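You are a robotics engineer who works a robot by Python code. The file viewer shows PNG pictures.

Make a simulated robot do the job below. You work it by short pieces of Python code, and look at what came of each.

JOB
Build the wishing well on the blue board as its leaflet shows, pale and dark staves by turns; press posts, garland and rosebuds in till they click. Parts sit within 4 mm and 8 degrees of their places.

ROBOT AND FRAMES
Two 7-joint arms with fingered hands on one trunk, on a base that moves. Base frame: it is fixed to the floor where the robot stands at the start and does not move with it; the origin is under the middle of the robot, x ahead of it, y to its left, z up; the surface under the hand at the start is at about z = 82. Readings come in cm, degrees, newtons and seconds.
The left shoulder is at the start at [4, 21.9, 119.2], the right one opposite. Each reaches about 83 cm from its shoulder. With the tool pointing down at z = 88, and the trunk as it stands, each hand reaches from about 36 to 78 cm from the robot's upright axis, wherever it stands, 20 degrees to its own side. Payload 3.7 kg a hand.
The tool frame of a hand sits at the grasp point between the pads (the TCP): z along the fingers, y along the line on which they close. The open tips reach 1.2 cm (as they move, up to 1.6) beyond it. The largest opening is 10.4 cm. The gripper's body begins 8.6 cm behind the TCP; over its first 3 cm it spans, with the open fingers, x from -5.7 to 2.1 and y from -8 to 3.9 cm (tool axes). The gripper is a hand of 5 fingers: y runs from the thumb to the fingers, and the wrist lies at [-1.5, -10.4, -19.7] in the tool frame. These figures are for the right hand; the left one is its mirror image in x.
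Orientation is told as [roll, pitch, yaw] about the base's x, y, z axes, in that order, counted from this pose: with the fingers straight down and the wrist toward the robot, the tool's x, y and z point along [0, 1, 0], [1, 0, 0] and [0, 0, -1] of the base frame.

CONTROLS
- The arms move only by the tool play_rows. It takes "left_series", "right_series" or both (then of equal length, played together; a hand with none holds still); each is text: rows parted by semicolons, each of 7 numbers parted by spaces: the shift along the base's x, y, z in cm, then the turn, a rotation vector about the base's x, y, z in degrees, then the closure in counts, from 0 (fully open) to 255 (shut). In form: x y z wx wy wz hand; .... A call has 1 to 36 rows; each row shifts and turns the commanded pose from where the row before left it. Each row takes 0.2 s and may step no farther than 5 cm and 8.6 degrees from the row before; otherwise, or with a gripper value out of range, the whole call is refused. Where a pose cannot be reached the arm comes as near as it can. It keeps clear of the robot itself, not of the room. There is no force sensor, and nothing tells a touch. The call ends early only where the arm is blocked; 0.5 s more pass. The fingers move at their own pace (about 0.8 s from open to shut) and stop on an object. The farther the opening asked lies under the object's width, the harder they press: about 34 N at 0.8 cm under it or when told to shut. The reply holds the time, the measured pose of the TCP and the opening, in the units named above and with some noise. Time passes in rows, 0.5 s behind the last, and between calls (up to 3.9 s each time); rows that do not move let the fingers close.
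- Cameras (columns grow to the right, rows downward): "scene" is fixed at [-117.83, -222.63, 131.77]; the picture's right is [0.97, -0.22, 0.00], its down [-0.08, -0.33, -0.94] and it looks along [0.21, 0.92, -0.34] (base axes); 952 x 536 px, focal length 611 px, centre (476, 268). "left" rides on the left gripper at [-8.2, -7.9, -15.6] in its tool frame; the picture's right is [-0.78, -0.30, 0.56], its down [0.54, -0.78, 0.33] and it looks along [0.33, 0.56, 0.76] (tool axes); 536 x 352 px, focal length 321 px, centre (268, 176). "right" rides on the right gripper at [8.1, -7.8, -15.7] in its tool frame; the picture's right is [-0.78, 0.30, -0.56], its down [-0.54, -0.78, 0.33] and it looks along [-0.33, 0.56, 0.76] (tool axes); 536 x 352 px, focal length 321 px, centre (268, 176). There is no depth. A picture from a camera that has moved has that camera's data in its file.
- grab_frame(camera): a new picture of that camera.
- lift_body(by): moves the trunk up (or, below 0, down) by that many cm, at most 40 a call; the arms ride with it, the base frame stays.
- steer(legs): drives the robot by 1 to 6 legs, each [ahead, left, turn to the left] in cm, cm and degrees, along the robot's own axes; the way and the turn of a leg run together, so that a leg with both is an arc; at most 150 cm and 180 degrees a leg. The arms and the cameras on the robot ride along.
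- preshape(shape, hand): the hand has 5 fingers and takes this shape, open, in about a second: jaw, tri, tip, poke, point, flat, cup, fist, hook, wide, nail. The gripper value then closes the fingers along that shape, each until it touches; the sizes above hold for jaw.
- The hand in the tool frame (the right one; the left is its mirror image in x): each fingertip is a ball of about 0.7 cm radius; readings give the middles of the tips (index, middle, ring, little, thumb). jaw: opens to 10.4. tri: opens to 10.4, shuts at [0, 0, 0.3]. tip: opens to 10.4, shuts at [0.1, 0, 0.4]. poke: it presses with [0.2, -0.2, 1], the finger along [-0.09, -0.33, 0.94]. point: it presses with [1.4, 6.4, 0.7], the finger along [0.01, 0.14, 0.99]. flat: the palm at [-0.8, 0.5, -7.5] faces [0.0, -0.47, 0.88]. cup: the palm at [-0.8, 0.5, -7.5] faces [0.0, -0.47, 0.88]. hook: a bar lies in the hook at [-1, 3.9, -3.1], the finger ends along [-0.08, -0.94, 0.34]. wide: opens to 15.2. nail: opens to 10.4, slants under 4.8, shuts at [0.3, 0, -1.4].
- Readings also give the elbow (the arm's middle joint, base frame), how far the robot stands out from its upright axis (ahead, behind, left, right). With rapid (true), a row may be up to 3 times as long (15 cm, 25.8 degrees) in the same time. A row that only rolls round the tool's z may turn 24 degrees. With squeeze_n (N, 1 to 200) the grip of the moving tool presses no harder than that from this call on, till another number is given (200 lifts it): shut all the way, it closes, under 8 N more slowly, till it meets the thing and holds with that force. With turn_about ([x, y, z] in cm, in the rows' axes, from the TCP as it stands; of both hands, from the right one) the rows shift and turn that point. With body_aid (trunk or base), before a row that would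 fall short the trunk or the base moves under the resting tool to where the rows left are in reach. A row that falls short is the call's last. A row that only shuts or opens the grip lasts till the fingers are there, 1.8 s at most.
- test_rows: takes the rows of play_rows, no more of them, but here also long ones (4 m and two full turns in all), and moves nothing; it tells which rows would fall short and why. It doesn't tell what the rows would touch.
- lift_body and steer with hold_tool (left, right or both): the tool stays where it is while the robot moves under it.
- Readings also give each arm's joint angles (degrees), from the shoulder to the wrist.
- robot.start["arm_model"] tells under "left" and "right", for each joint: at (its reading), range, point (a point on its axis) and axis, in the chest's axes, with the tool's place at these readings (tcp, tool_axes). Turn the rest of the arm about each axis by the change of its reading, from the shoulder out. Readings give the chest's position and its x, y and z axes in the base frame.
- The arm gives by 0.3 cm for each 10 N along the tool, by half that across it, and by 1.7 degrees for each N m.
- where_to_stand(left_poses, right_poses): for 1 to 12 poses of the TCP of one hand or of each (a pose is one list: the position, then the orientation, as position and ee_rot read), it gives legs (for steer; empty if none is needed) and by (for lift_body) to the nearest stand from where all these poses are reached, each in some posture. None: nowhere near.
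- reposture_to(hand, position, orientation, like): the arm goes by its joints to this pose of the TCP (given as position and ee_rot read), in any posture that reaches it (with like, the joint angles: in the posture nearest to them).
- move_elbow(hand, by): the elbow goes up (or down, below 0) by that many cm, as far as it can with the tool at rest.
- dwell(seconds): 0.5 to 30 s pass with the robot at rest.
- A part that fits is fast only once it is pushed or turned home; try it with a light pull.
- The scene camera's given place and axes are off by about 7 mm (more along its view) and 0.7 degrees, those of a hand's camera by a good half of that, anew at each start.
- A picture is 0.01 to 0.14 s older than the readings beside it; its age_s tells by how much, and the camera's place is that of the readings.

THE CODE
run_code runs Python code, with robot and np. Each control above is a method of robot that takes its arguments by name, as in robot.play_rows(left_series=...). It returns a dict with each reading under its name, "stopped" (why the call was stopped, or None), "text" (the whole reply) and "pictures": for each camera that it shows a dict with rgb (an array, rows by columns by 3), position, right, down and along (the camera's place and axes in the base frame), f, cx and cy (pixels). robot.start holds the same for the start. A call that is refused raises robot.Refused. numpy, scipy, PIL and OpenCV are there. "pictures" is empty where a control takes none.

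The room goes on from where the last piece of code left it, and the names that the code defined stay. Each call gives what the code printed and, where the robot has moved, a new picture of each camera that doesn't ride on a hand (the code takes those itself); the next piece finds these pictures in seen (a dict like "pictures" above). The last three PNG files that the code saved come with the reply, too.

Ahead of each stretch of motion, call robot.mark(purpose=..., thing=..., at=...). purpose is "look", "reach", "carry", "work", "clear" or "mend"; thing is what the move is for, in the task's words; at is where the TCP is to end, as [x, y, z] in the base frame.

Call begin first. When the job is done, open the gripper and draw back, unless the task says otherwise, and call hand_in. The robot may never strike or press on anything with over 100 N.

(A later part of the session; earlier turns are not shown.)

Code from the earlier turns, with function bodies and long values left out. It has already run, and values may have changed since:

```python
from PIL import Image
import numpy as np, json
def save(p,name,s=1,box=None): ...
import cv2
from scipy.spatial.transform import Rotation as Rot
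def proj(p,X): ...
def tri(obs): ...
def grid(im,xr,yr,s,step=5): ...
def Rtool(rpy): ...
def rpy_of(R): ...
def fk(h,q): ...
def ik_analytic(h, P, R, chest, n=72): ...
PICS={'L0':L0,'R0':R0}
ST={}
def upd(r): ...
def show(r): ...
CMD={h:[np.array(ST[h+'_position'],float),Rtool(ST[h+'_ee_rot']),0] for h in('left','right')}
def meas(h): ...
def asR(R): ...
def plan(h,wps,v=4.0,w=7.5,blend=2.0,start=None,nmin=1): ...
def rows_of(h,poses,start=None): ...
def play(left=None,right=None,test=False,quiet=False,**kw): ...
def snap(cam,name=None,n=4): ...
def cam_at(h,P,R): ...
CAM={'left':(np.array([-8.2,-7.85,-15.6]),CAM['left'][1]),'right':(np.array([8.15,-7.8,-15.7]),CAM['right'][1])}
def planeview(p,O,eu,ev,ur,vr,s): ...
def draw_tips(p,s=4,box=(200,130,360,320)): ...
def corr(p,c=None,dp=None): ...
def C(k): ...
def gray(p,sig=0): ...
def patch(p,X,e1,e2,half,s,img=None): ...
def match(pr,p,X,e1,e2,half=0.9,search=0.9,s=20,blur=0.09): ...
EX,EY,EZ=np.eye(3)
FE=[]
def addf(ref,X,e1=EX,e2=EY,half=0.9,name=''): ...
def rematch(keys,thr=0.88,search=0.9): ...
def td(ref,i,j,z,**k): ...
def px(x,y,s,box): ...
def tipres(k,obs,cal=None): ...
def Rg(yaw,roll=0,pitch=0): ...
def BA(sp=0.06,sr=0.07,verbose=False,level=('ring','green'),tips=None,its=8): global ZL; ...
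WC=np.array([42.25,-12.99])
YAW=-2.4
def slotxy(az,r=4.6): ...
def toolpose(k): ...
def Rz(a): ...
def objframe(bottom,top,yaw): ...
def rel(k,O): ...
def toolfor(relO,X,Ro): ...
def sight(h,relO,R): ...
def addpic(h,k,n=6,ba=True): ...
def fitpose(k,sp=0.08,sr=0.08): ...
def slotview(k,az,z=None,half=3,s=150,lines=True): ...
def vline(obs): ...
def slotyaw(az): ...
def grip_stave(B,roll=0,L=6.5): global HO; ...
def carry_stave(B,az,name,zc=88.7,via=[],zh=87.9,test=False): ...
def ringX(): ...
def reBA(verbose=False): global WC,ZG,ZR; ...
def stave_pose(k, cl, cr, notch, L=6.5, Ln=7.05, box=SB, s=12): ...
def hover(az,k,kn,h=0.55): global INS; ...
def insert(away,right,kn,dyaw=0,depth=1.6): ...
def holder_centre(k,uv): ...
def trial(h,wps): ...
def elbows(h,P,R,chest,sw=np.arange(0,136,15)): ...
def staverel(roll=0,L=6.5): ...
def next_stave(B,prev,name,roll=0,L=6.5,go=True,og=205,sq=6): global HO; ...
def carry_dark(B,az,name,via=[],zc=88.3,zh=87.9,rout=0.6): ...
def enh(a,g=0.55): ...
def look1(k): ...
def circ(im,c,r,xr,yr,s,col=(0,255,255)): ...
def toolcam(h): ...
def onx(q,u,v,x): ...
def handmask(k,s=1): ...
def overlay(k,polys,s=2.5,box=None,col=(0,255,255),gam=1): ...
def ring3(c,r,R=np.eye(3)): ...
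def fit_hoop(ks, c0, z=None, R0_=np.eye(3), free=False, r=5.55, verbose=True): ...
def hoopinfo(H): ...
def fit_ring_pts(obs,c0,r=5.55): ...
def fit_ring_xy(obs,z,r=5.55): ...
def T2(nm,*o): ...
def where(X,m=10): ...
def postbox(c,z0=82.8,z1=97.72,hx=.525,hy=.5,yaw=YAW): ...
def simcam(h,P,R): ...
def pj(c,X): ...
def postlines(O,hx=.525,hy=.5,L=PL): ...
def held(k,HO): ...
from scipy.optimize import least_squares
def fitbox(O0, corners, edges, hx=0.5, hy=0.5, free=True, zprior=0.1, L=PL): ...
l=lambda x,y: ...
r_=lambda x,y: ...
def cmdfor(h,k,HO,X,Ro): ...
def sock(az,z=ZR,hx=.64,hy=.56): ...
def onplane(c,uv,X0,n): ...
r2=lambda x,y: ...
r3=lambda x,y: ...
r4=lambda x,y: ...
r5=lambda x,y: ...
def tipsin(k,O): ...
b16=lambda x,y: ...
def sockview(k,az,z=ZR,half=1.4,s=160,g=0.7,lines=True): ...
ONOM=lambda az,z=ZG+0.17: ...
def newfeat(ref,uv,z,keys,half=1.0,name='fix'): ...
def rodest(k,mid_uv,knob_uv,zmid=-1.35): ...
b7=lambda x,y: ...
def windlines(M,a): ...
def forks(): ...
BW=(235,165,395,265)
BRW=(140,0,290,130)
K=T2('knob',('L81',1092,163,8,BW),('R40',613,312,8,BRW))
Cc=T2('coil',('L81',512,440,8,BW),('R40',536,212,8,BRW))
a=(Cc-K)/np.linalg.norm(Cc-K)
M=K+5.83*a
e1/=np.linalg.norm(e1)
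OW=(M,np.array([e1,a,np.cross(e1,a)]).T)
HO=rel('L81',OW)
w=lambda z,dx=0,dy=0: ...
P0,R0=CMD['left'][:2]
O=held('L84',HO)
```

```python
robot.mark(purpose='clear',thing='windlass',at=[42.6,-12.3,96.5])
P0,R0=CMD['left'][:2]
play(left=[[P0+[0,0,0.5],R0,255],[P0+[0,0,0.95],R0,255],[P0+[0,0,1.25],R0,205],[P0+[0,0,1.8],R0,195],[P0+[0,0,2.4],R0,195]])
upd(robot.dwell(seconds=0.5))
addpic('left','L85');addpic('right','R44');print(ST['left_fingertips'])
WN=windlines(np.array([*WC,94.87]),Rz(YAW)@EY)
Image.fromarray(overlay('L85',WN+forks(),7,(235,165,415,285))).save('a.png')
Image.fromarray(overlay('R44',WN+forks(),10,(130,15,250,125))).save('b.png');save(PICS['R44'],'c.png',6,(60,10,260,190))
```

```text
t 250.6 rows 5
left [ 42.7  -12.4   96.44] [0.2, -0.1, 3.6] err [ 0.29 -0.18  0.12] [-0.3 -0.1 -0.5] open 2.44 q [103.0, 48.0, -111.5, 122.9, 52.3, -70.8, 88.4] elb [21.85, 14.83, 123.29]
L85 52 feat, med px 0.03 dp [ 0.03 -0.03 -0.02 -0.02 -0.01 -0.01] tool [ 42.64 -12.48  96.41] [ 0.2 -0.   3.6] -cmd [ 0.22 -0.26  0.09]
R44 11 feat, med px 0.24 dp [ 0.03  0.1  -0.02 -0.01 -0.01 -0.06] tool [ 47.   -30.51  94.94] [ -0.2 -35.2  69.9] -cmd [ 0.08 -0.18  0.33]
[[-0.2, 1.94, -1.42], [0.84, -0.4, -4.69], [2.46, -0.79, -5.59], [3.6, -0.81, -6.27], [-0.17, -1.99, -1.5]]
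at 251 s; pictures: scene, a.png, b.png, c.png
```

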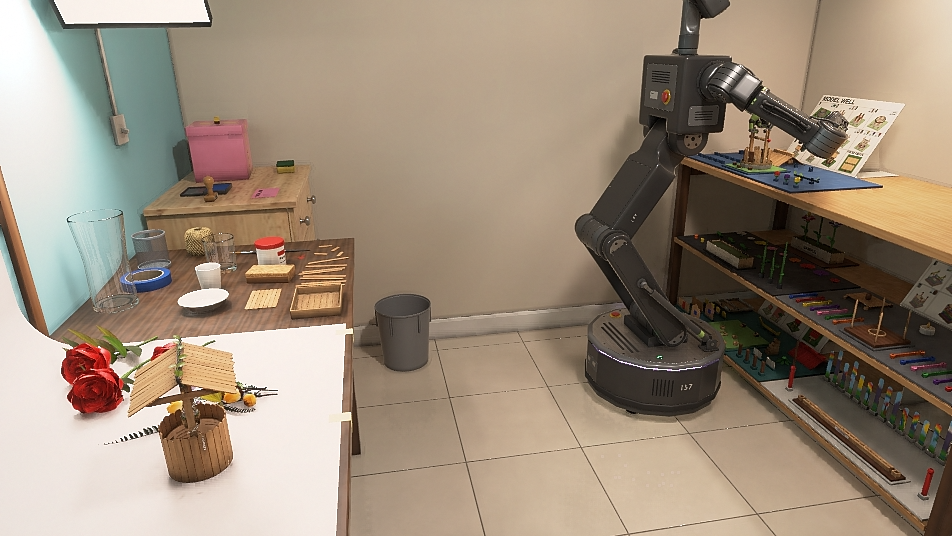

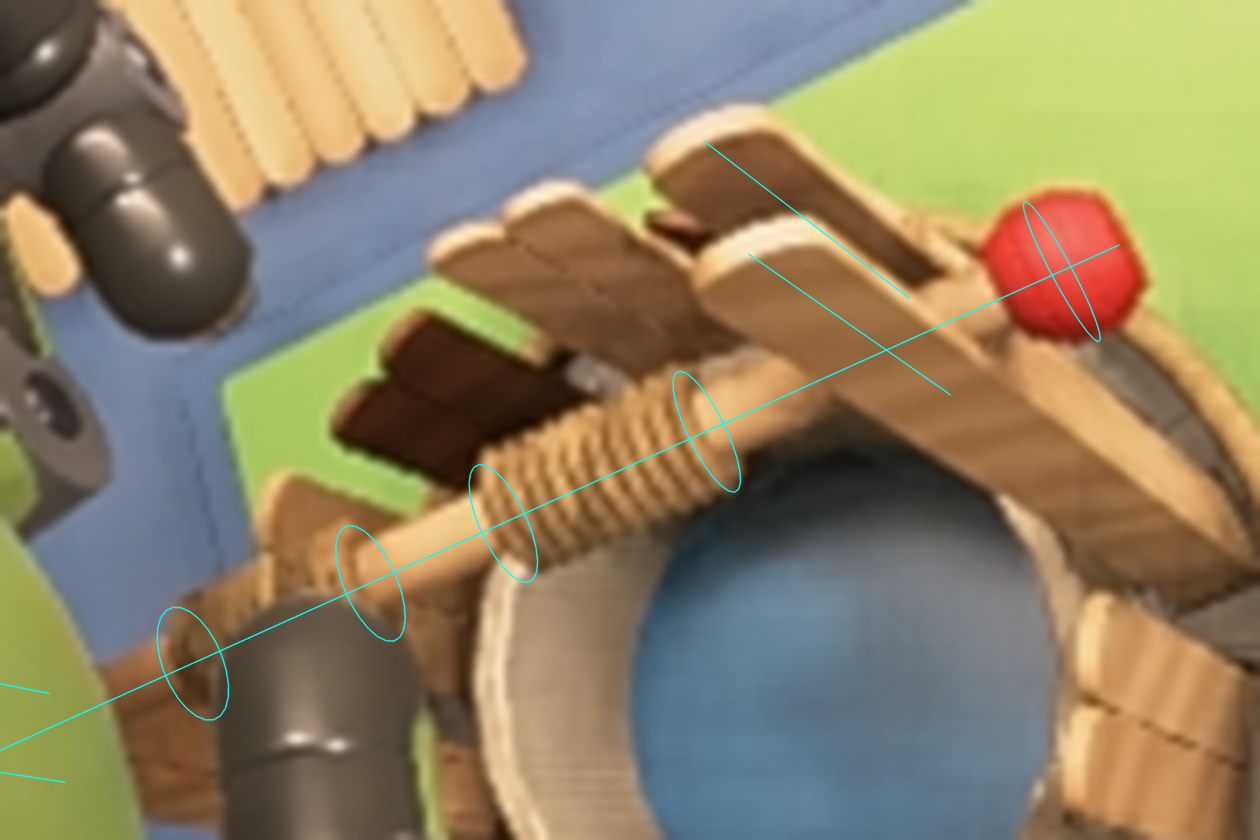

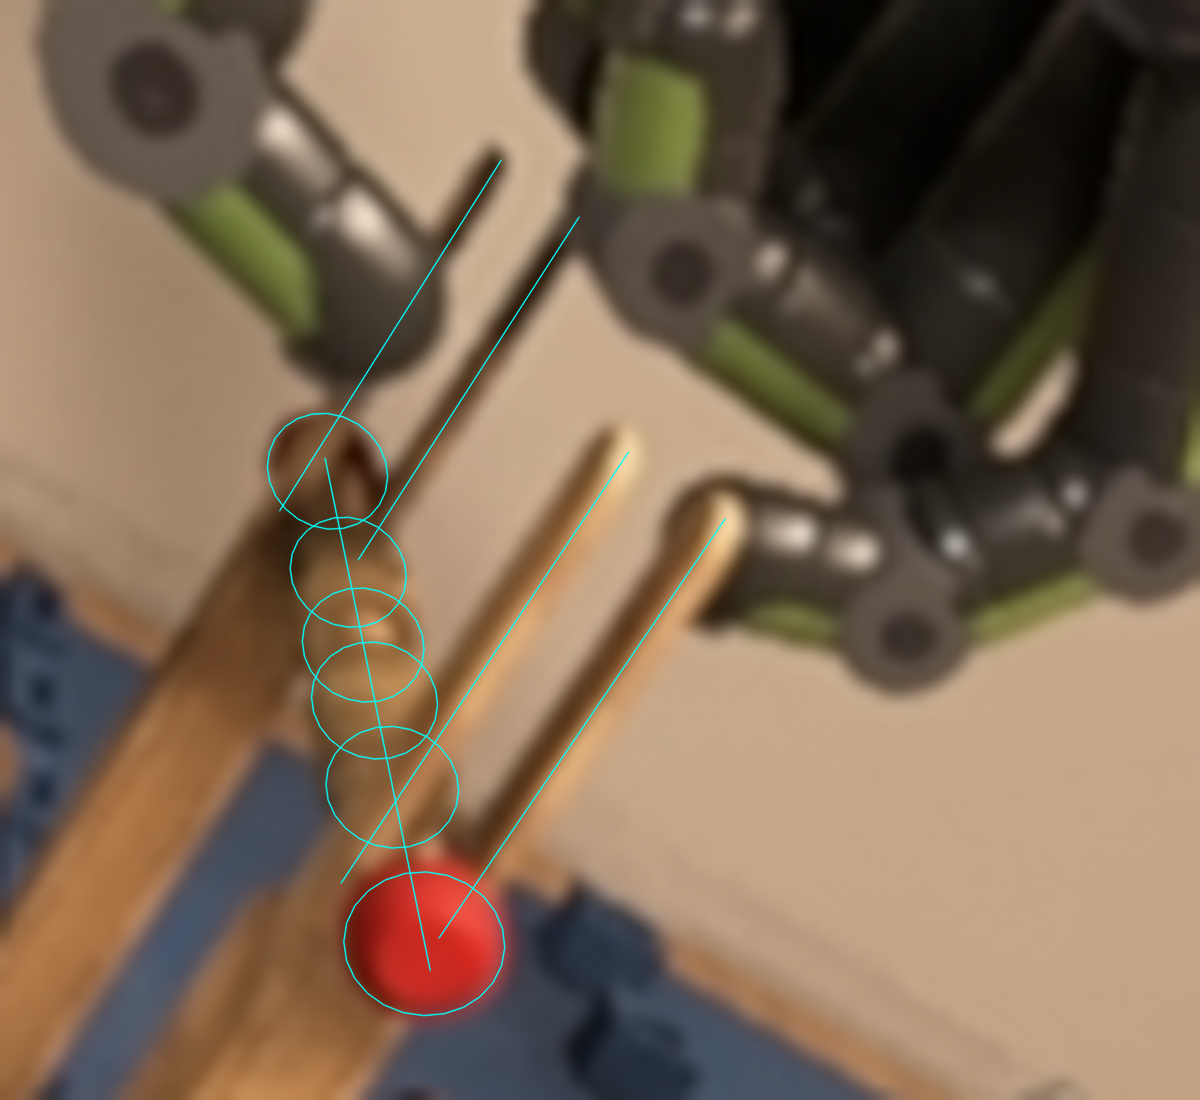

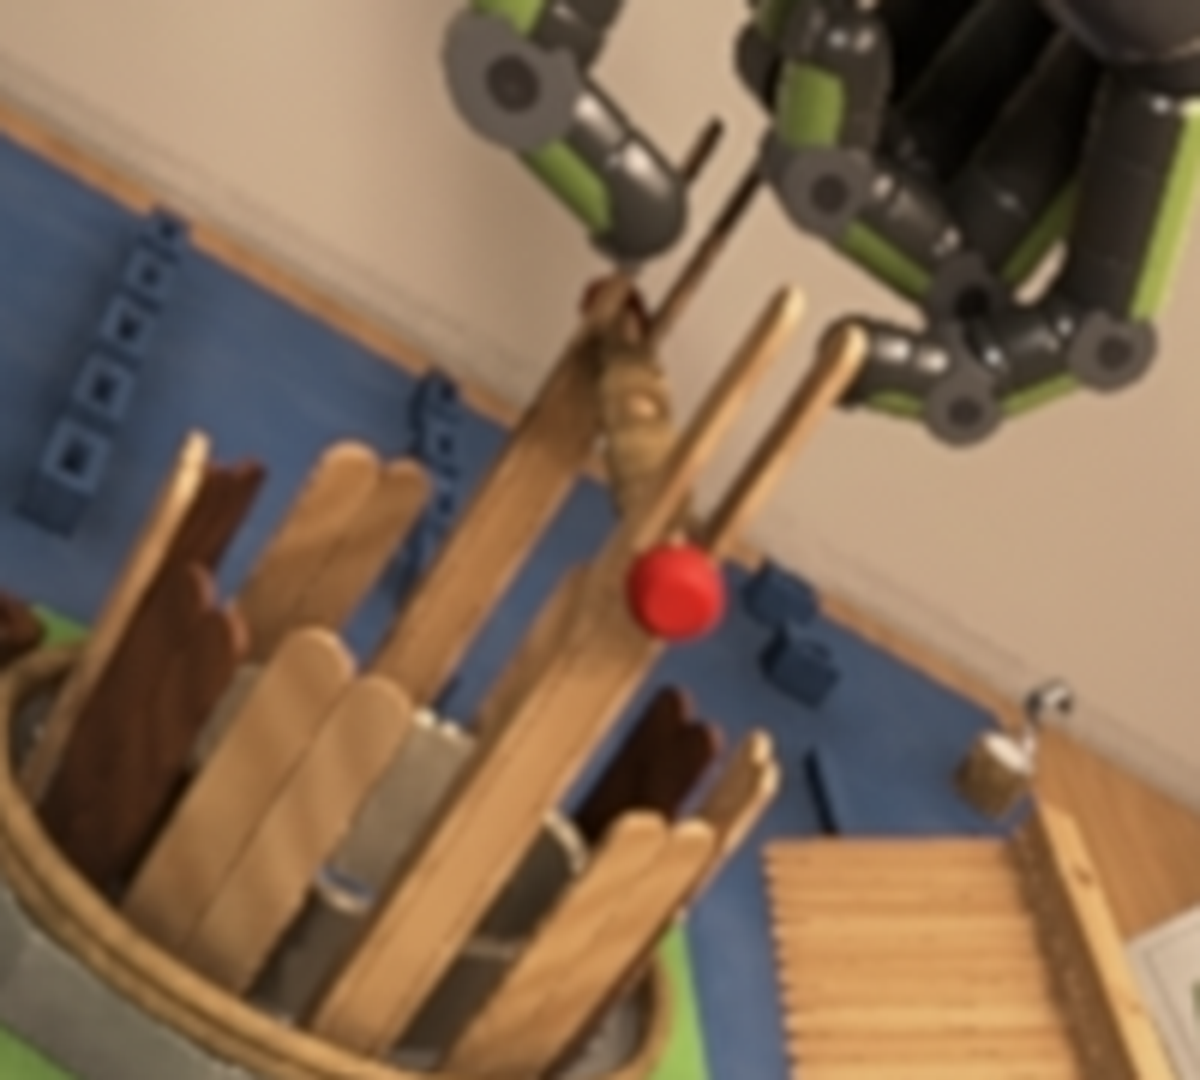

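```python
XB=np.array([64.9,12.0,85.0])
print(where(XB,m=20))
def upview(k,X,half=3.0,n=420,g=1):
    c=C(k);d=np.array(X)-c['position'];d/=np.linalg.norm(d);r=np.cross(d,EZ);r/=np.linalg.norm(r);u=np.cross(r,d)
    im=enh(planeview(c,np.array(X),r,u,(-half,half),(-half,half),n/(2*half)),g).copy()
    cv2.putText(im,'%s az%d el%d'%(k,np.degrees(np.arctan2(d[1],d[0])),np.degrees(np.arcsin(-d[2]))),(5,20),0,0.6,(255,255,0),2)
    return im
ks=['L47','L48','L64','L73','L77','L78','L28','L32','L14']
ims=[upview(k,XB) for k in ks]
Image.fromarray(np.vstack([np.hstack(ims[i:i+3]) for i in(0,3,6)])).save('a.png')
```

```text
L0(421,125 d34) L1(273,165 d44) L3(164,196 d46) L3b(163,196 d46) L4(191,151 d38) L5(170,142 d36) L6(132,231 d44) L7(133,200 d44) L8(120,196 d42) L9(212,98 d43) L10(212,99 d43) G3(224,66 d39) L14(328,30 d39) L15(319,22 d38) L17(324,30 d39) L18(324,32 d39) G4(247,45 d38) G5(279,21 d36) L22(153,157 d50) L23(187,93 d49) L24(178,81 d47) L28(240,136 d38) G7(215,116 d34) G8(245,93 d33) L32(209,119 d45) L33(200,97 d43) L34(192,90 d41) G9(279,71 d31) L35(203,74 d51) L36(203,71 d50) L37(197,64 d48) G10(315,44 d30) L38(102,277 d44) L39(89,277 d42) L39b(89,277 d42) L39c(91,278 d42) L40(77,275 d41) L41(175,279 d40) L42(175,280 d40) R12(400,164 d46) L43(175,280 d40) R13(436,151 d43) L44(175,280 d40) R14(353,84 d57) L45(176,280 d40) R15(353,84 d57) L46(176,280 d40) L47(345,205 d34) R16(227,134 d64) L48(328,189 d30) R17(228,134 d64) L49(170,236 d56) R18(227,134 d64) L50(139,220 d51) R19(227,134 d64) L51(144,219 d52) R20(227,134 d64) L52(143,223 d52) R21(227,134 d64) L53(143,223 d52) R22(227,134 d64) L54(127,225 d50) R23(227,134 d64) L55(126,227 d50) R24(227,134 d64) L56(122,227 d49) R25(227,134 d64) L57(122,225 d49) R26(227,134 d64) L58(122,226 d49) R27(227,134 d64) L59(119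,225 d49) R28(227,134 d64) L60(112,222 d48) R29(227,134 d64) L61(112,223 d48) R30(227,134 d64) L62(115,223 d49) R31(227,134 d64) L63(389,180 d32) R32(227,134 d64) L64(371,160 d28) L65(199,207 d52) R33(227,134 d64) L66(174,194 d48) R34(227,134 d64) L67(172,193 d47) L68(171,193 d47) L69(171,193 d48) R35(227,134 d64) L70(168,191 d47) R36(227,134 d64) L71(163,190 d46) R37(227,134 d64) L72(166,190 d47) R38(227,134 d64) L73(226,128 d28) R39(228,134 d64) L74(200,110 d25) L75(201,113 d25) L76(219,122 d27) L77(219,122 d27) L78(181,92 d24) L79(182,92 d24) L80(204,110 d27) L81(165,198 d50) R40(227,134 d64) L82(160,188 d49) R41(227,134 d64) L83(154,186 d48) R42(227,134 d64) L84(145,186 d47) R43(227,134 d64) L85(150,186 d48) R44(227,134 d64)
at 251 s; pictures: a.png
```

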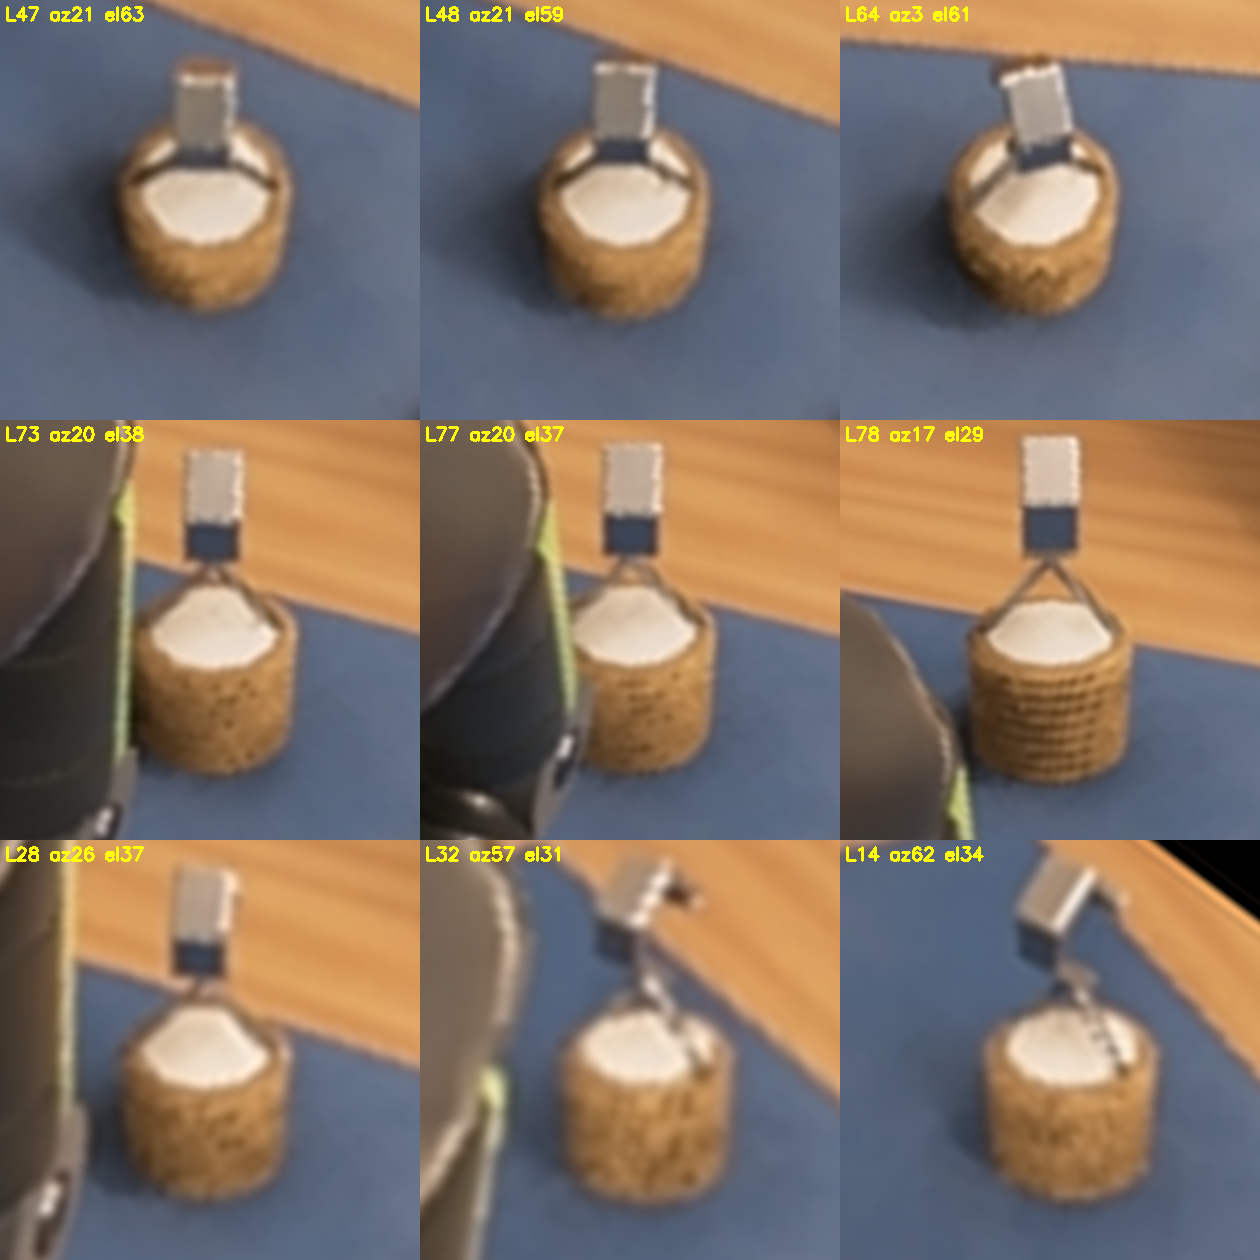

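```python
XH=np.array([64.9,12.0,86.6])
def azel(k,X):
    d=np.array(X)-C(k)['position'];n=np.linalg.norm(d);return round(np.degrees(np.arctan2(d[1],d[0]))),round(np.degrees(np.arcsin(-d[2]/n))),round(n)
print([(k,azel(k,XH)) for k in ('L0','L1','L9','L14','L15','L17','L18','L23','L24','L32','L33','L34','L35','L36','L37','L38','R12','R13','R14','R16','G9','G10','L65','L4','L5')])
ks=['L15','L17','L33','L34','L36','R12','R13','G10']
ims=[upview(k,XH,2.2) for k in ks]
av=np.mean([upview('R%d'%i,XH,2.2) for i in range(16,45) if i not in (43,)],0).astype(np.uint8);ims.append(av)
Image.fromarray(np.vstack([np.hstack(ims[i:i+3]) for i in(0,3,6)])).save('a.png')
```

```text
[('L0', (-13, 59, 37)), ('L1', (28, 48, 43)), ('L9', (28, 29, 45)), ('L14', (63, 33, 43)), ('L15', (62, 30, 42)), ('L17', (61, 31, 43)), ('L18', (62, 31, 43)), ('L23', (47, 24, 52)), ('L24', (46, 22, 51)), ('L32', (58, 29, 46)), ('L33', (57, 27, 45)), ('L34', (57, 25, 44)), ('L35', (52, 24, 54)), ('L36', (51, 22, 53)), ('L37', (51, 20, 52)), ('L38', (33, 26, 51)), ('R12', (46, 26, 50)), ('R13', (47, 24, 48)), ('R14', (51, 27, 60)), ('R16', (60, 15, 65)), ('G9', (11, 33, 33)), ('G10', (2, 33, 32)), ('L65', (42, 40, 53)), ('L4', (33, 34, 39)), ('L5', (33, 30, 37))]
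at 251 s; pictures: a.png
```

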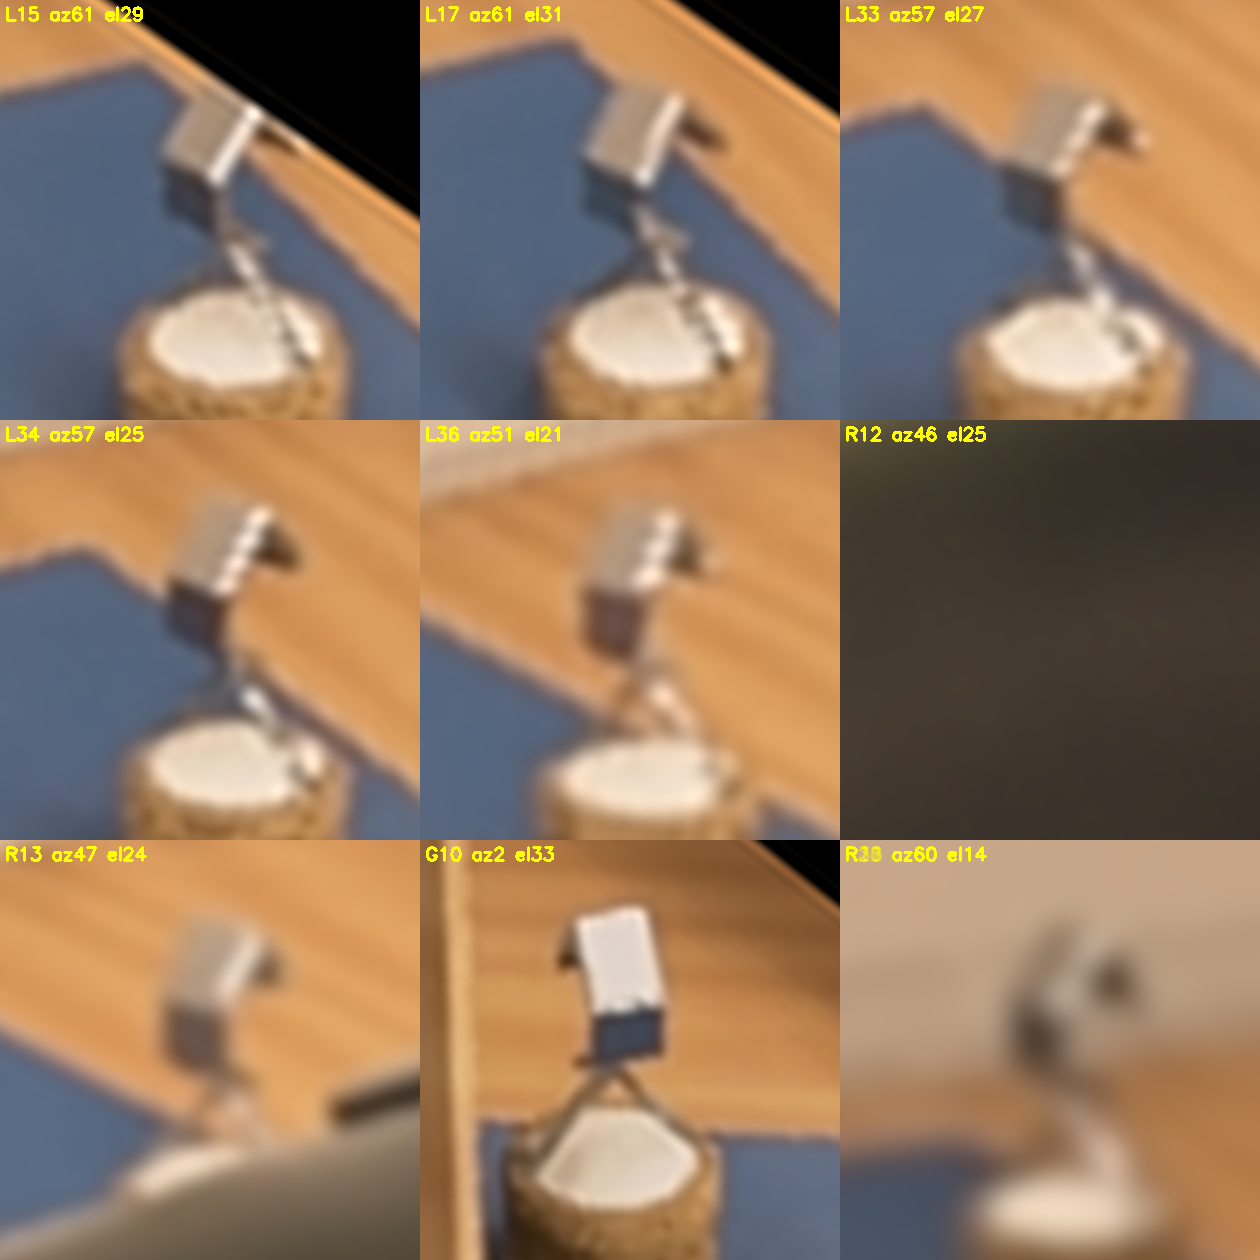

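```python
def upuv(k,X,half,x,y,n=420):
    c=C(k);d=np.array(X)-c['position'];d/=np.linalg.norm(d);r=np.cross(d,EZ);r/=np.linalg.norm(r);u=np.cross(r,d);s=n/(2*half)
    return proj(c,np.array([np.array(X)+r*(x/s-half)+u*(half-y/s)]))[0]
OBS=[]
def ob(k,X,half,off,L):
    for nm,sd,x,y in L: OBS.append((k,nm,sd,upuv(k,X,half,x-off[0],y-off[1])))
ob('L78',XB,3,(840,420),[(3,1,1023,437),(3,-1,1079,436),(2,1,1023,508),(2,-1,1078,505),(1,1,1024,556),(1,-1,1076,552),('a',0,1050,562),('f',1,990,635),('f',-1,1110,630)])
ob('G10',XH,2.2,(420,840),[(3,1,577,917),(3,-1,645,907),(2,1,595,1012),(2,-1,664,1003),(1,1,595,1063),(1,-1,663,1053),(4,1,560,966),('a',0,613,1068),(0,1,577,1062)])
ob('L17',XH,2.2,(420,0),[(3,-1,680,97),(2,-1,645,185),(2,1,585,155),(1,-1,643,228),(1,1,585,200),(4,-1,722,145),(0,-1,688,245),('f',-1,725,365)])
ob('L34',XH,2.2,(0,420),[(3,-1,266,512),(2,-1,228,595),(2,1,170,578),(1,1,170,625),(1,-1,222,648),(4,-1,298,565)])
ob('L47',XB,3,(0,0),[(3,1,178,76),(3,-1,234,78),(2,1,176,148),(2,-1,231,150),(1,1,178,166),(1,-1,230,168),(4,0,207,62),('f',1,135,183),('f',-1,275,187)])
ob('L64',XB,3,(840,0),[(3,1,1004,72),(3,-1,1060,62),(2,1,1015,148),(2,-1,1072,138),(1,1,1018,170),(1,-1,1072,160)])
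def bpt(p,nm,sd):
    if nm=='a': return np.array([0,0,p[14]])
    if nm=='f': return np.array([0,sd*p[15],p[16]])
    return np.array([p[4+2*nm],sd*p[3],p[5+2*nm]])
def bres(p):
    r=[proj(C(k),np.array([np.array([p[0],p[1],82.78])+Rz(p[2])@bpt(p,nm,sd)]))[0]-uv for k,nm,sd,uv in OBS]
    return np.concatenate(r)
s_=least_squares(bres,[64.9,12,18,.4, 0,3.3, -.7,3.7, -.7,4.3, 0,5, .7,4.3, 3.2,1,2],loss='soft_l1',f_scale=.5)
BP=s_.x;print(BP.round(2));print(np.abs(s_.fun).max(),np.median(np.abs(s_.fun)))
def bucklines(O,r=1.15,h=2.0):
    X,R=O;f=lambda q:X+np.array(q)@R.T;t=np.linspace(0,2*np.pi,25)
    L=[f([bpt(BP,i,sd) for i in range(5)]) for sd in(1,-1)]+[f([bpt(BP,i,1),bpt(BP,i,-1)]) for i in range(5)]
    L+=[f([bpt(BP,'f',1),bpt(BP,'a',0),bpt(BP,'f',-1)])]+[f(np.c_[r*np.cos(t),r*np.sin(t),0*t+z]) for z in(0,h)]
    return L
OB=(np.array([BP[0],BP[1],82.78]),Rz(BP[2]))
def crop_at(k,X,lines,hw=35,s=6,gam=1):
    u,v=proj(C(k),np.array([X]))[0].astype(int);return overlay(k,lines,s,(u-hw,v-hw,u+hw,v+hw),gam=gam)
ims=[crop_at(k,OB[0]+[0,0,2.7],bucklines(OB),42,5) for k in('L78','G10','L17','L34','L47','L64')]
Image.fromarray(np.vstack([np.hstack(ims[:3]),np.hstack(ims[3:])])).save('a.png')
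```

```text
[ 6.543e+01  1.224e+01  1.747e+01  3.800e-01 -1.000e-02  3.340e+00
 -7.000e-01  3.730e+00 -7.000e-01  4.330e+00  0.000e+00  5.080e+00
  5.600e-01  4.260e+00  3.110e+00  9.300e-01  1.910e+00]
3.5645357485374234 0.2699732477586423
at 251 s; pictures: a.png
```

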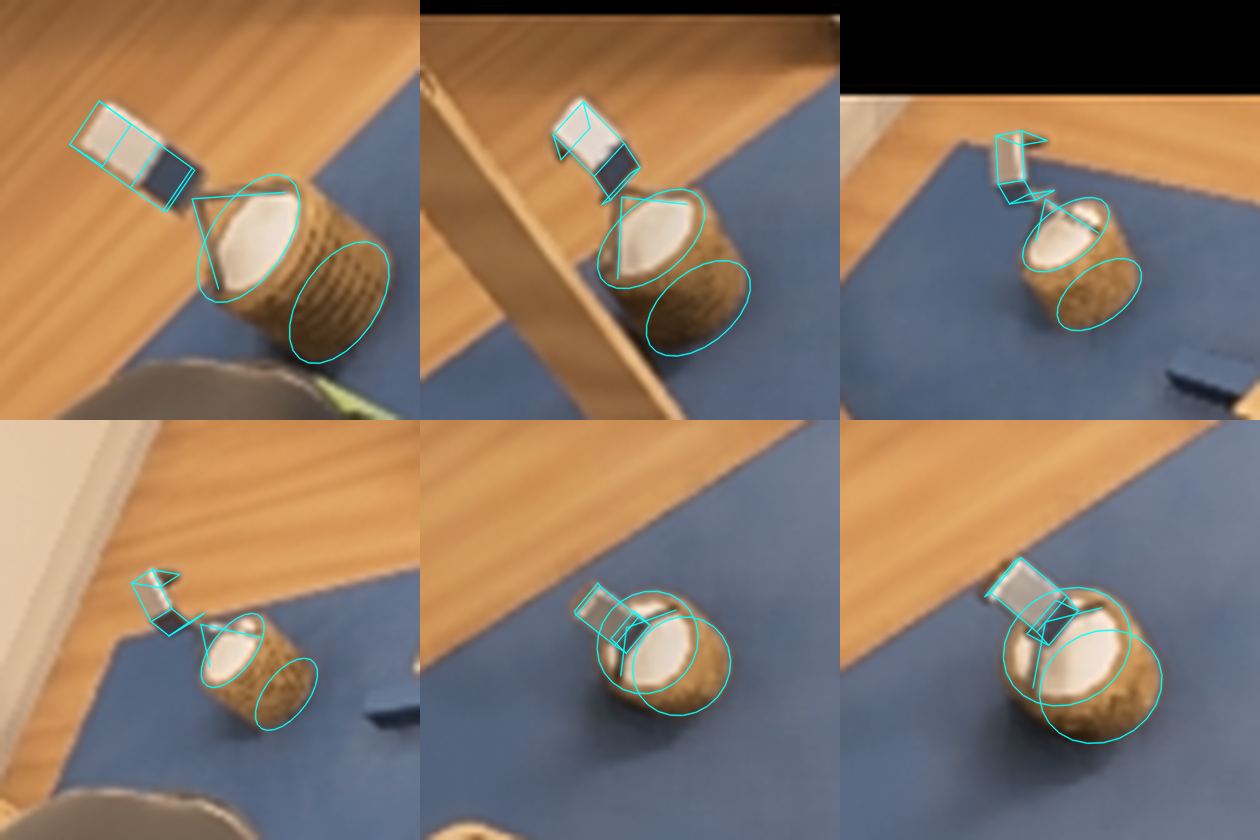

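```python
def intool(kL,kR,uv,x):
    P,R=toolpose(kL);X=onplane(C(kR),uv,P+R@[x,0,0],R[:,0]);return (R.T@(X-P)).round(2)
p10=lambda x,y:px(x,y,10,(130,15))
for nm,kL,kR,uv,x in (('mid DIP closed','L84','R43',p10(603,332),.3),('mid PIP closed','L84','R43',p10(800,550),.3),('mid DIP open','L85','R44',p10(685,272),.3),('mid PIP open','L85','R44',p10(920,455),.3),
   ('idx DIP tip','L70','R36',px(820,250,6,(60,10)),-.9),('idx PIP tip','L70','R36',px(942,160,6,(60,10)),-1.1),('th IP','L70','R36',px(620,62,6,(60,10)),-1.),('th IP edge','L70','R36',px(567,45,6,(60,10)),-1.),
   ('idx DIP 2.8','L73','R39',px(812,540,6,(60,10)),-.9),('idx PIP 2.8','L73','R39',px(880,487,6,(60,10)),-1.1),('th IP 2.8','L73','R39',px(645,410,6,(60,10)),-1.)):
    print(nm,intool(kL,kR,uv,x))
save(PICS['L49'],'a.png',7,(400,0,536,160))
print(where([77,-18,96]))
```

```text
mid DIP closed [ 0.3  -0.1  -3.77]
mid PIP closed [ 0.3   2.55 -3.09]
mid DIP open [ 0.3   0.37 -2.97]
mid PIP open [ 0.3   3.17 -2.85]
idx DIP tip [-0.9   1.93 -0.8 ]
idx PIP tip [-1.1   2.77 -3.15]
th IP [-1.   -2.06 -1.51]
th IP edge [-1.   -2.8  -1.27]
idx DIP 2.8 [-0.9   2.66 -1.05]
idx PIP 2.8 [-1.1   3.32 -3.46]
th IP 2.8 [-1.   -2.98 -1.69]
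R0(256,26 d46) L2(433,179 d30) L11(52,192 d37) L12(49,182 d38) L13(30,177 d36) L25(67,145 d43) L26(78,144 d44) L27(63,136 d43) L29(129,77 d38) L30(120,68 d38) L31(104,57 d36) L38(134,31 d44) L39(128,27 d43) L39b(128,27 d43) L39c(130,29 d44) L40(119,18 d42) L41(146,31 d45) R7(507,95 d34) L42(145,32 d45) L43(146,32 d45) L44(145,31 d45) R14(497,257 d40) L45(146,32 d45) R15(497,257 d40) L46(146,32 d45) R16(389,216 d46) R17(390,217 d46) L49(235,40 d46) R18(389,216 d46) R19(389,216 d46) R20(389,216 d46) R21(389,216 d46) R22(389,216 d46) R23(389,216 d46) R24(389,216 d46) R25(389,216 d46) R26(389,216 d46) R27(389,216 d46) R28(389,216 d46) R29(389,216 d46) R30(389,216 d46) R31(389,216 d46) R32(389,217 d46) R33(389,216 d46) R34(389,216 d46) R35(389,216 d46) R36(389,216 d46) R37(389,216 d46) R38(389,216 d46) R39(390,217 d46) R40(389,216 d46) R41(389,216 d46) R42(389,216 d46) R43(389,216 d46) R44(389,216 d46)
at 251 s; pictures: a.png
```

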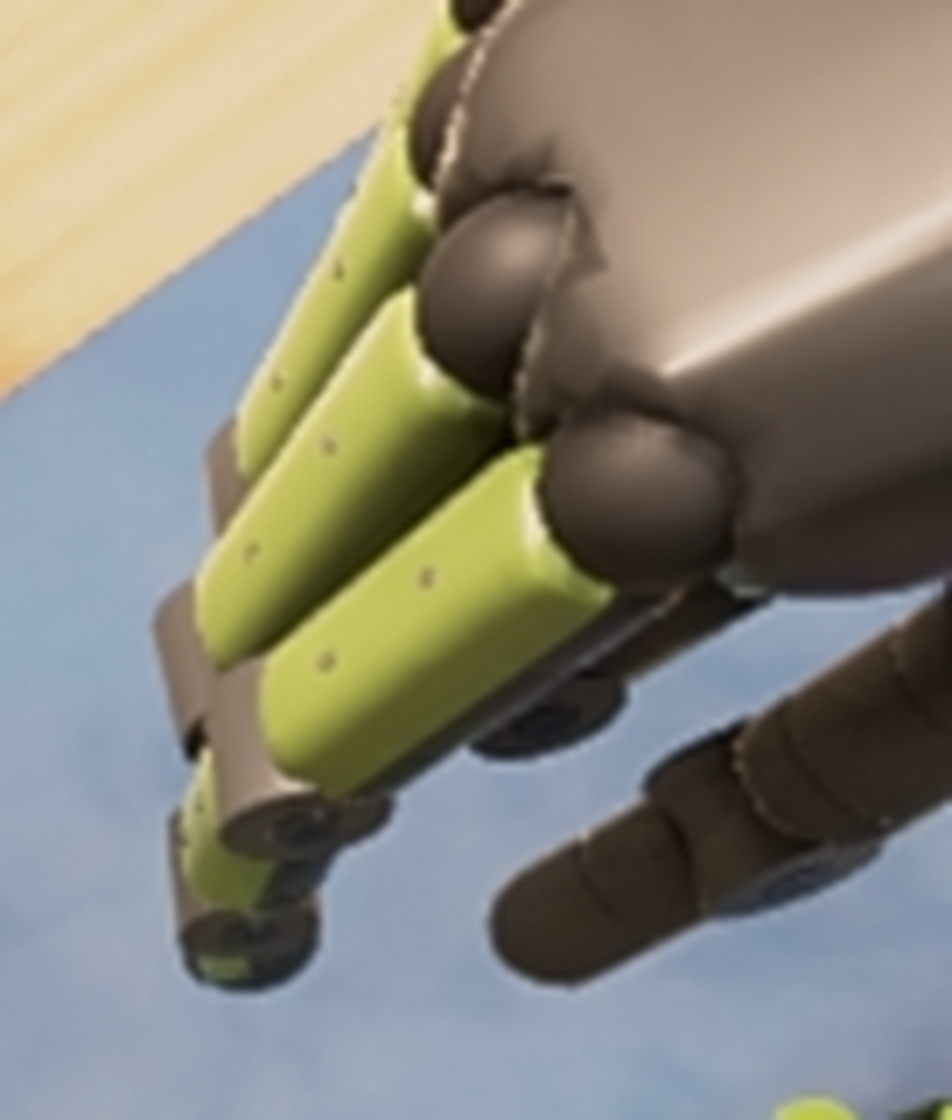

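```python
LF=[f_['X'] for f_ in FE if f_['name']=='leaf'];LF=np.array(LF);print(len(LF))
LFg=LF[[len(f_['obs'])>5 for f_ in FE if f_['name']=='leaf']]
c0=LFg.mean(0);U,S_,Vt=np.linalg.svd(LFg-c0);nL=Vt[2]*np.sign(-Vt[2][0]);eR=np.cross(EZ,nL);eR/=np.linalg.norm(eR);eU=np.cross(nL,eR);print(c0,nL,eR,eU,S_)
Image.fromarray(planeview(C('L49'),c0,eR,eU,(-20,20),(-14,14),32)).save('a.png')
for k in PICS:
    if k[0] in 'LG':
        c=C(k);X=c0;d=np.linalg.norm(X-c['position']);u,v=proj(c,np.array([X]))[0]
        if d<41 and 0<u<536 and 0<v<352: print(k,round(d),round(u),round(v),end='; ')
```

```text
133
[ 74.58157522 -13.27583955  91.86763202] [-0.86505864  0.03934686  0.50012537] [-0.04543764 -0.99896718  0.        ] [ 0.49960882 -0.02272452  0.86595301] [95.26415233 69.28517093  0.27573612]
L2 34 427 252; L6 40 211 32; L7 40 233 6;
at 251 s; pictures: a.png
```

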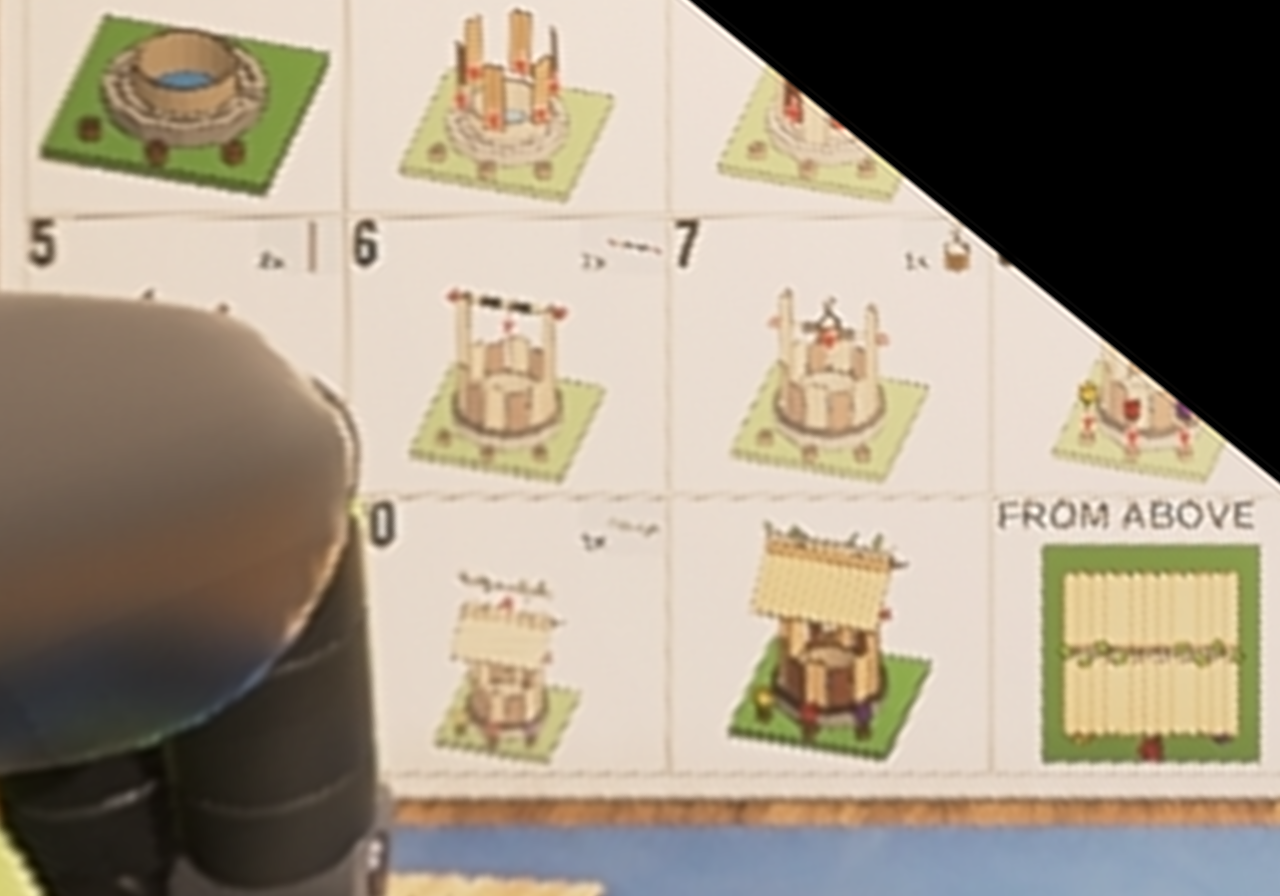

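```python
def leafsr(ar,br,s,keys,ref):
    base=planeview(C(ref),c0,eR,eU,ar,br,s).astype(np.float32);acc=base.copy();n=1
    g0=cv2.cvtColor(base,cv2.COLOR_RGB2GRAY)
    for k in keys:
        if k==ref: continue
        im=planeview(C(k),c0,eR,eU,ar,br,s).astype(np.float32);g=cv2.cvtColor(im,cv2.COLOR_RGB2GRAY)
        if g.min()<8 : continue
        W=np.eye(2,3,dtype=np.float32)
        try: cc,W=cv2.findTransformECC(g0,g,W,cv2.MOTION_AFFINE,(3,80,1e-5),None,5)
        except Exception: continue
        if cc>0.93:
            acc+=cv2.warpAffine(im,W,g.shape[::-1],flags=cv2.INTER_CUBIC+cv2.WARP_INVERSE_MAP,borderMode=cv2.BORDER_REPLICATE);n+=1
    a=acc/n;print(n);a=a+1.6*(a-cv2.GaussianBlur(a,(0,0),s*0.11))
    return np.clip(a,0,255).astype(np.uint8)
ks=[k for k in PICS if k[0] in 'LG']
Image.fromarray(leafsr((1.5,11),(-1.3,7.2),110,ks,'L2')).save('a.png')
Image.fromarray(planeview(C('L2'),c0,eR,eU,(-9,11),(-11,7.5),60)).save('b.png')
```

```text
1
at 251 s; pictures: a.png, b.png
```

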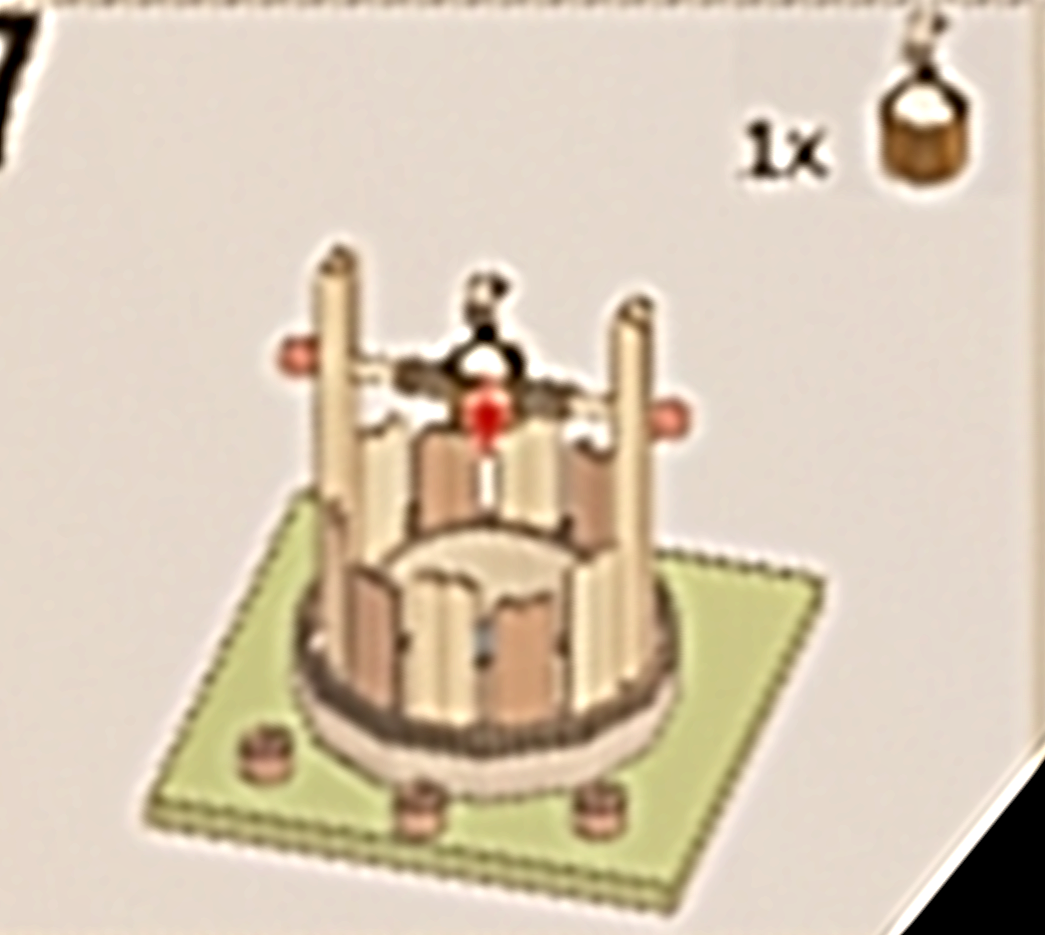

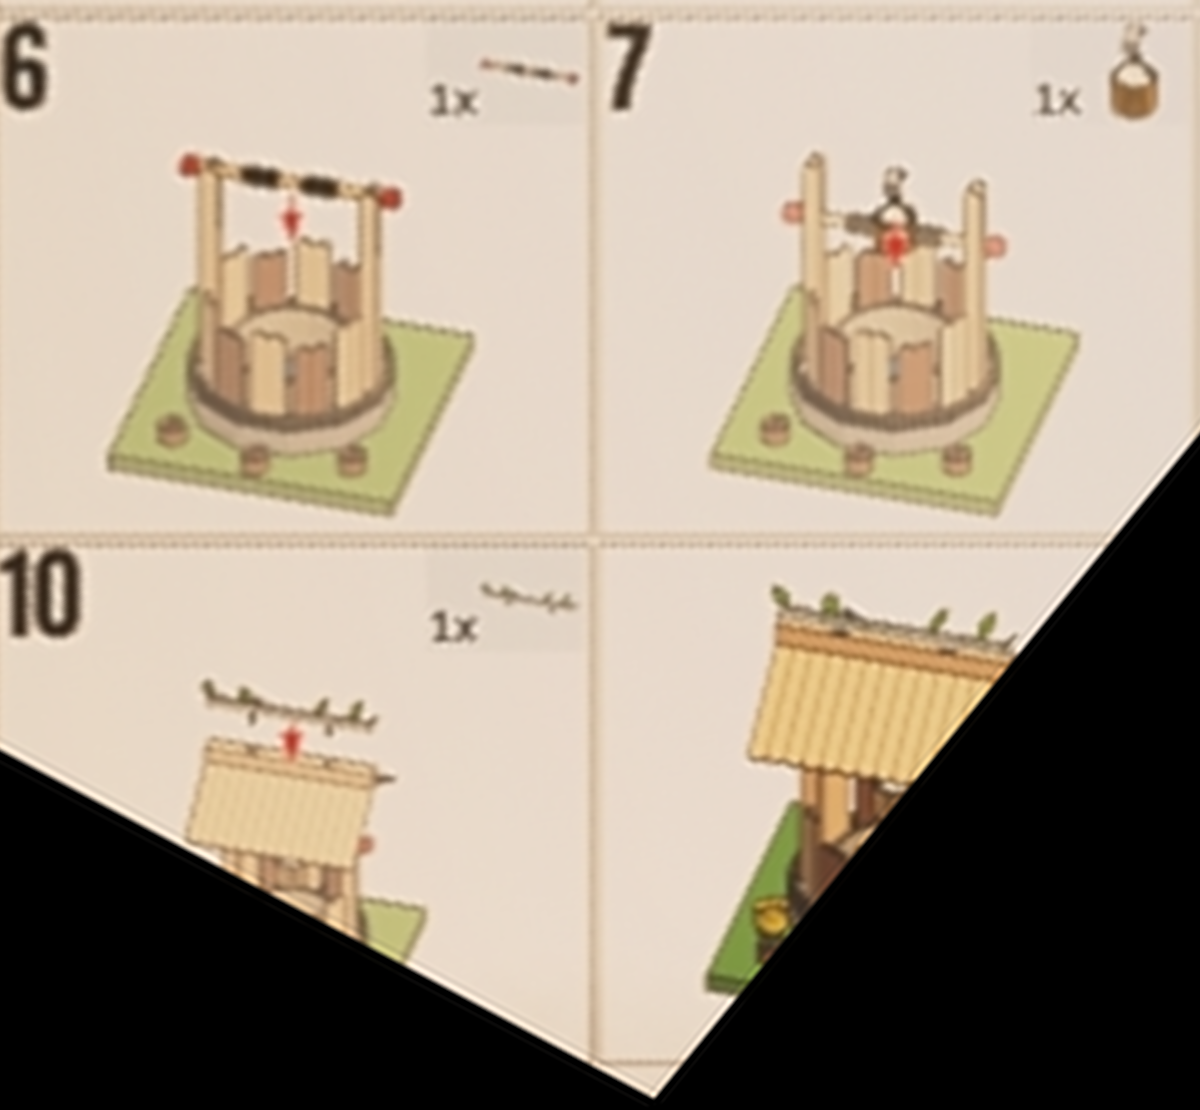

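```python
def Rh(az,th,sg=1): return Rz(az)@Rot.from_euler('y',-th,degrees=True).as_matrix()@Rg(90*sg)
chest=np.array(ST['chest position']);print(chest,ST['robot x, y, heading'],ST['trunk travel left (down, up)'])
for sg,th in ((1,35),(1,45),(-1,40),(-1,50)):
    for nm,P,az in (('pick',(65.3,12.2,84.1),15.5),('place',(42.2,-12.8,92.2),-4.4)):
        R=Rh(az,th,sg);W=np.array(P)+R@[1.5,-10.4,-19.7]
        print(sg,th,nm,rpy_of(R).round(0),'wrist',W.round(1),'cam',(np.array(P)+R@CAM['left'][0]).round(1));print('    ',elbows('left',P,R,chest))
print(robot.start['arm_model']['left']['range'])
```

```text
[ -4.17 -29.4  119.02] [-3.99, -29.33, -0.0] [-42.9, 4.3]
1 35 pick [-35.   0. 105.] wrist [56.  -1.2 99.4] cam [ 65.2   4.1 101.6]
     d 60 0:(y-4.4 z103 j63) 15:(y-3.0 z103 j65) 30:(y-1.6 z104 j66) 45:(y-0.4 z105 j67) 60:(y0.5 z106 j67) 75:(y1.1 z107 j66) 90:(y1.4 z108 j65) 105:(y1.2 z110 j63) 120:(y0.7 z111 j61) 135:(y-0.1 z112 j58)
1 35 place [-35.   0.  86.] wrist [ 28.9 -22.2 107.5] cam [ 39.4 -20.4 109.7]
     d 35 0:(y-12.0 z88 j105) 15:(y-6.3 z89 j114) 30:(y-1.3 z92 j120) 45:(y2.7 z95 j124) 60:(y5.5 z100 j124) 75:(y6.9 z106 j121) 90:(y6.7 z112 j114) 105:(y4.9 z118 j105) 120:(y1.8 z124 j95) 135:(y-2.6 z129 j84)
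1 45 pick [-45.   0. 105.] wrist [53.6 -1.8 97. ] cam [ 62.4   3.3 100.9]
     d 59 0:(y-4.9 z99 j59) 15:(y-2.6 z99 j62) 30:(y-0.6 z100 j65) 45:(y1.3 z101 j66) 60:(y2.7 z103 j67) 75:(y3.6 z105 j67) 90:(y4.0 z107 j66) 105:(y3.8 z109 j64) 120:(y3.0 z111 j61) 135:(y1.7 z113 j57)
1 45 place [-45.   0.  86.] wrist [ 26.5 -22.  105.1] cam [ 36.4 -20.2 109. ]
     d 34 0:(y-10.7 z87 j96) 15:(y-5.0 z88 j105) 30:(y-0.1 z91 j113) 45:(y3.7 z94 j119) 60:(y6.2 z99 j121) 75:(y7.2 z105 j120) 90:(y6.7 z111 j116) 105:(y4.6 z117 j109) 120:(y1.2 z122 j100) 135:(y-3.4 z127 j89)
-1 40 pick [ 40.   0. -74.] wrist [ 51.4  19.1 100.2] cam [47.5 15.4 90.8]
     out of reach 61.3
-1 40 place [ 40.   0. -94.] wrist [ 31.5  -1.5 108.3] cam [26.6 -3.8 98.9]
     d 34 0:(y-5.6 z89 j98) 15:(y0.9 z89 j88) 30:(y7.0 z92 j77) 45:(y12.4 z96 j65) 60:(y16.6 z100 j53) 75:(y19.5 z106 j41) 90:(y20.7 z112 j28) 105:(y20.2 z119 j15) 120:(y18.1 z124 j2) 135:(y14.5 z129 j9)
-1 50 pick [ 50.  -0. -74.] wrist [48.9 18.4 97.9] cam [46.6 15.1 87.8]
     d 60 0:(y4.9 z101 j57) 15:(y6.5 z101 j54) 30:(y8.1 z102 j51) 45:(y9.5 z103 j47) 60:(y10.7 z104 j44) 75:(y11.5 z106 j41) 90:(y12.0 z108 j39) 105:(y12.1 z109 j38) 120:(y11.8 z111 j38) 135:(y11.1 z112 j39)
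-1 50 place [ 50.   0. -94.] wrist [ 28.9  -1.3 106. ] cam [25.6 -3.7 95.9]
     d 33 0:(y-6.1 z88 j89) 15:(y0.5 z88 j78) 30:(y6.8 z91 j67) 45:(y12.4 z94 j55) 60:(y16.8 z99 j44) 75:(y19.8 z105 j31) 90:(y21.2 z111 j19) 105:(y20.9 z117 j9) 120:(y18.9 z123 j9) 135:(y15.3 z128 j20)
[[-66.0, 170.0], [-23.0, 147.0], [-147.0, 147.0], [2.0, 144.0], [-164.0, 164.0], [-115.0, 115.0], [-172.0, 172.0]]
at 251 s; pictures: none, as the robot has not moved
```

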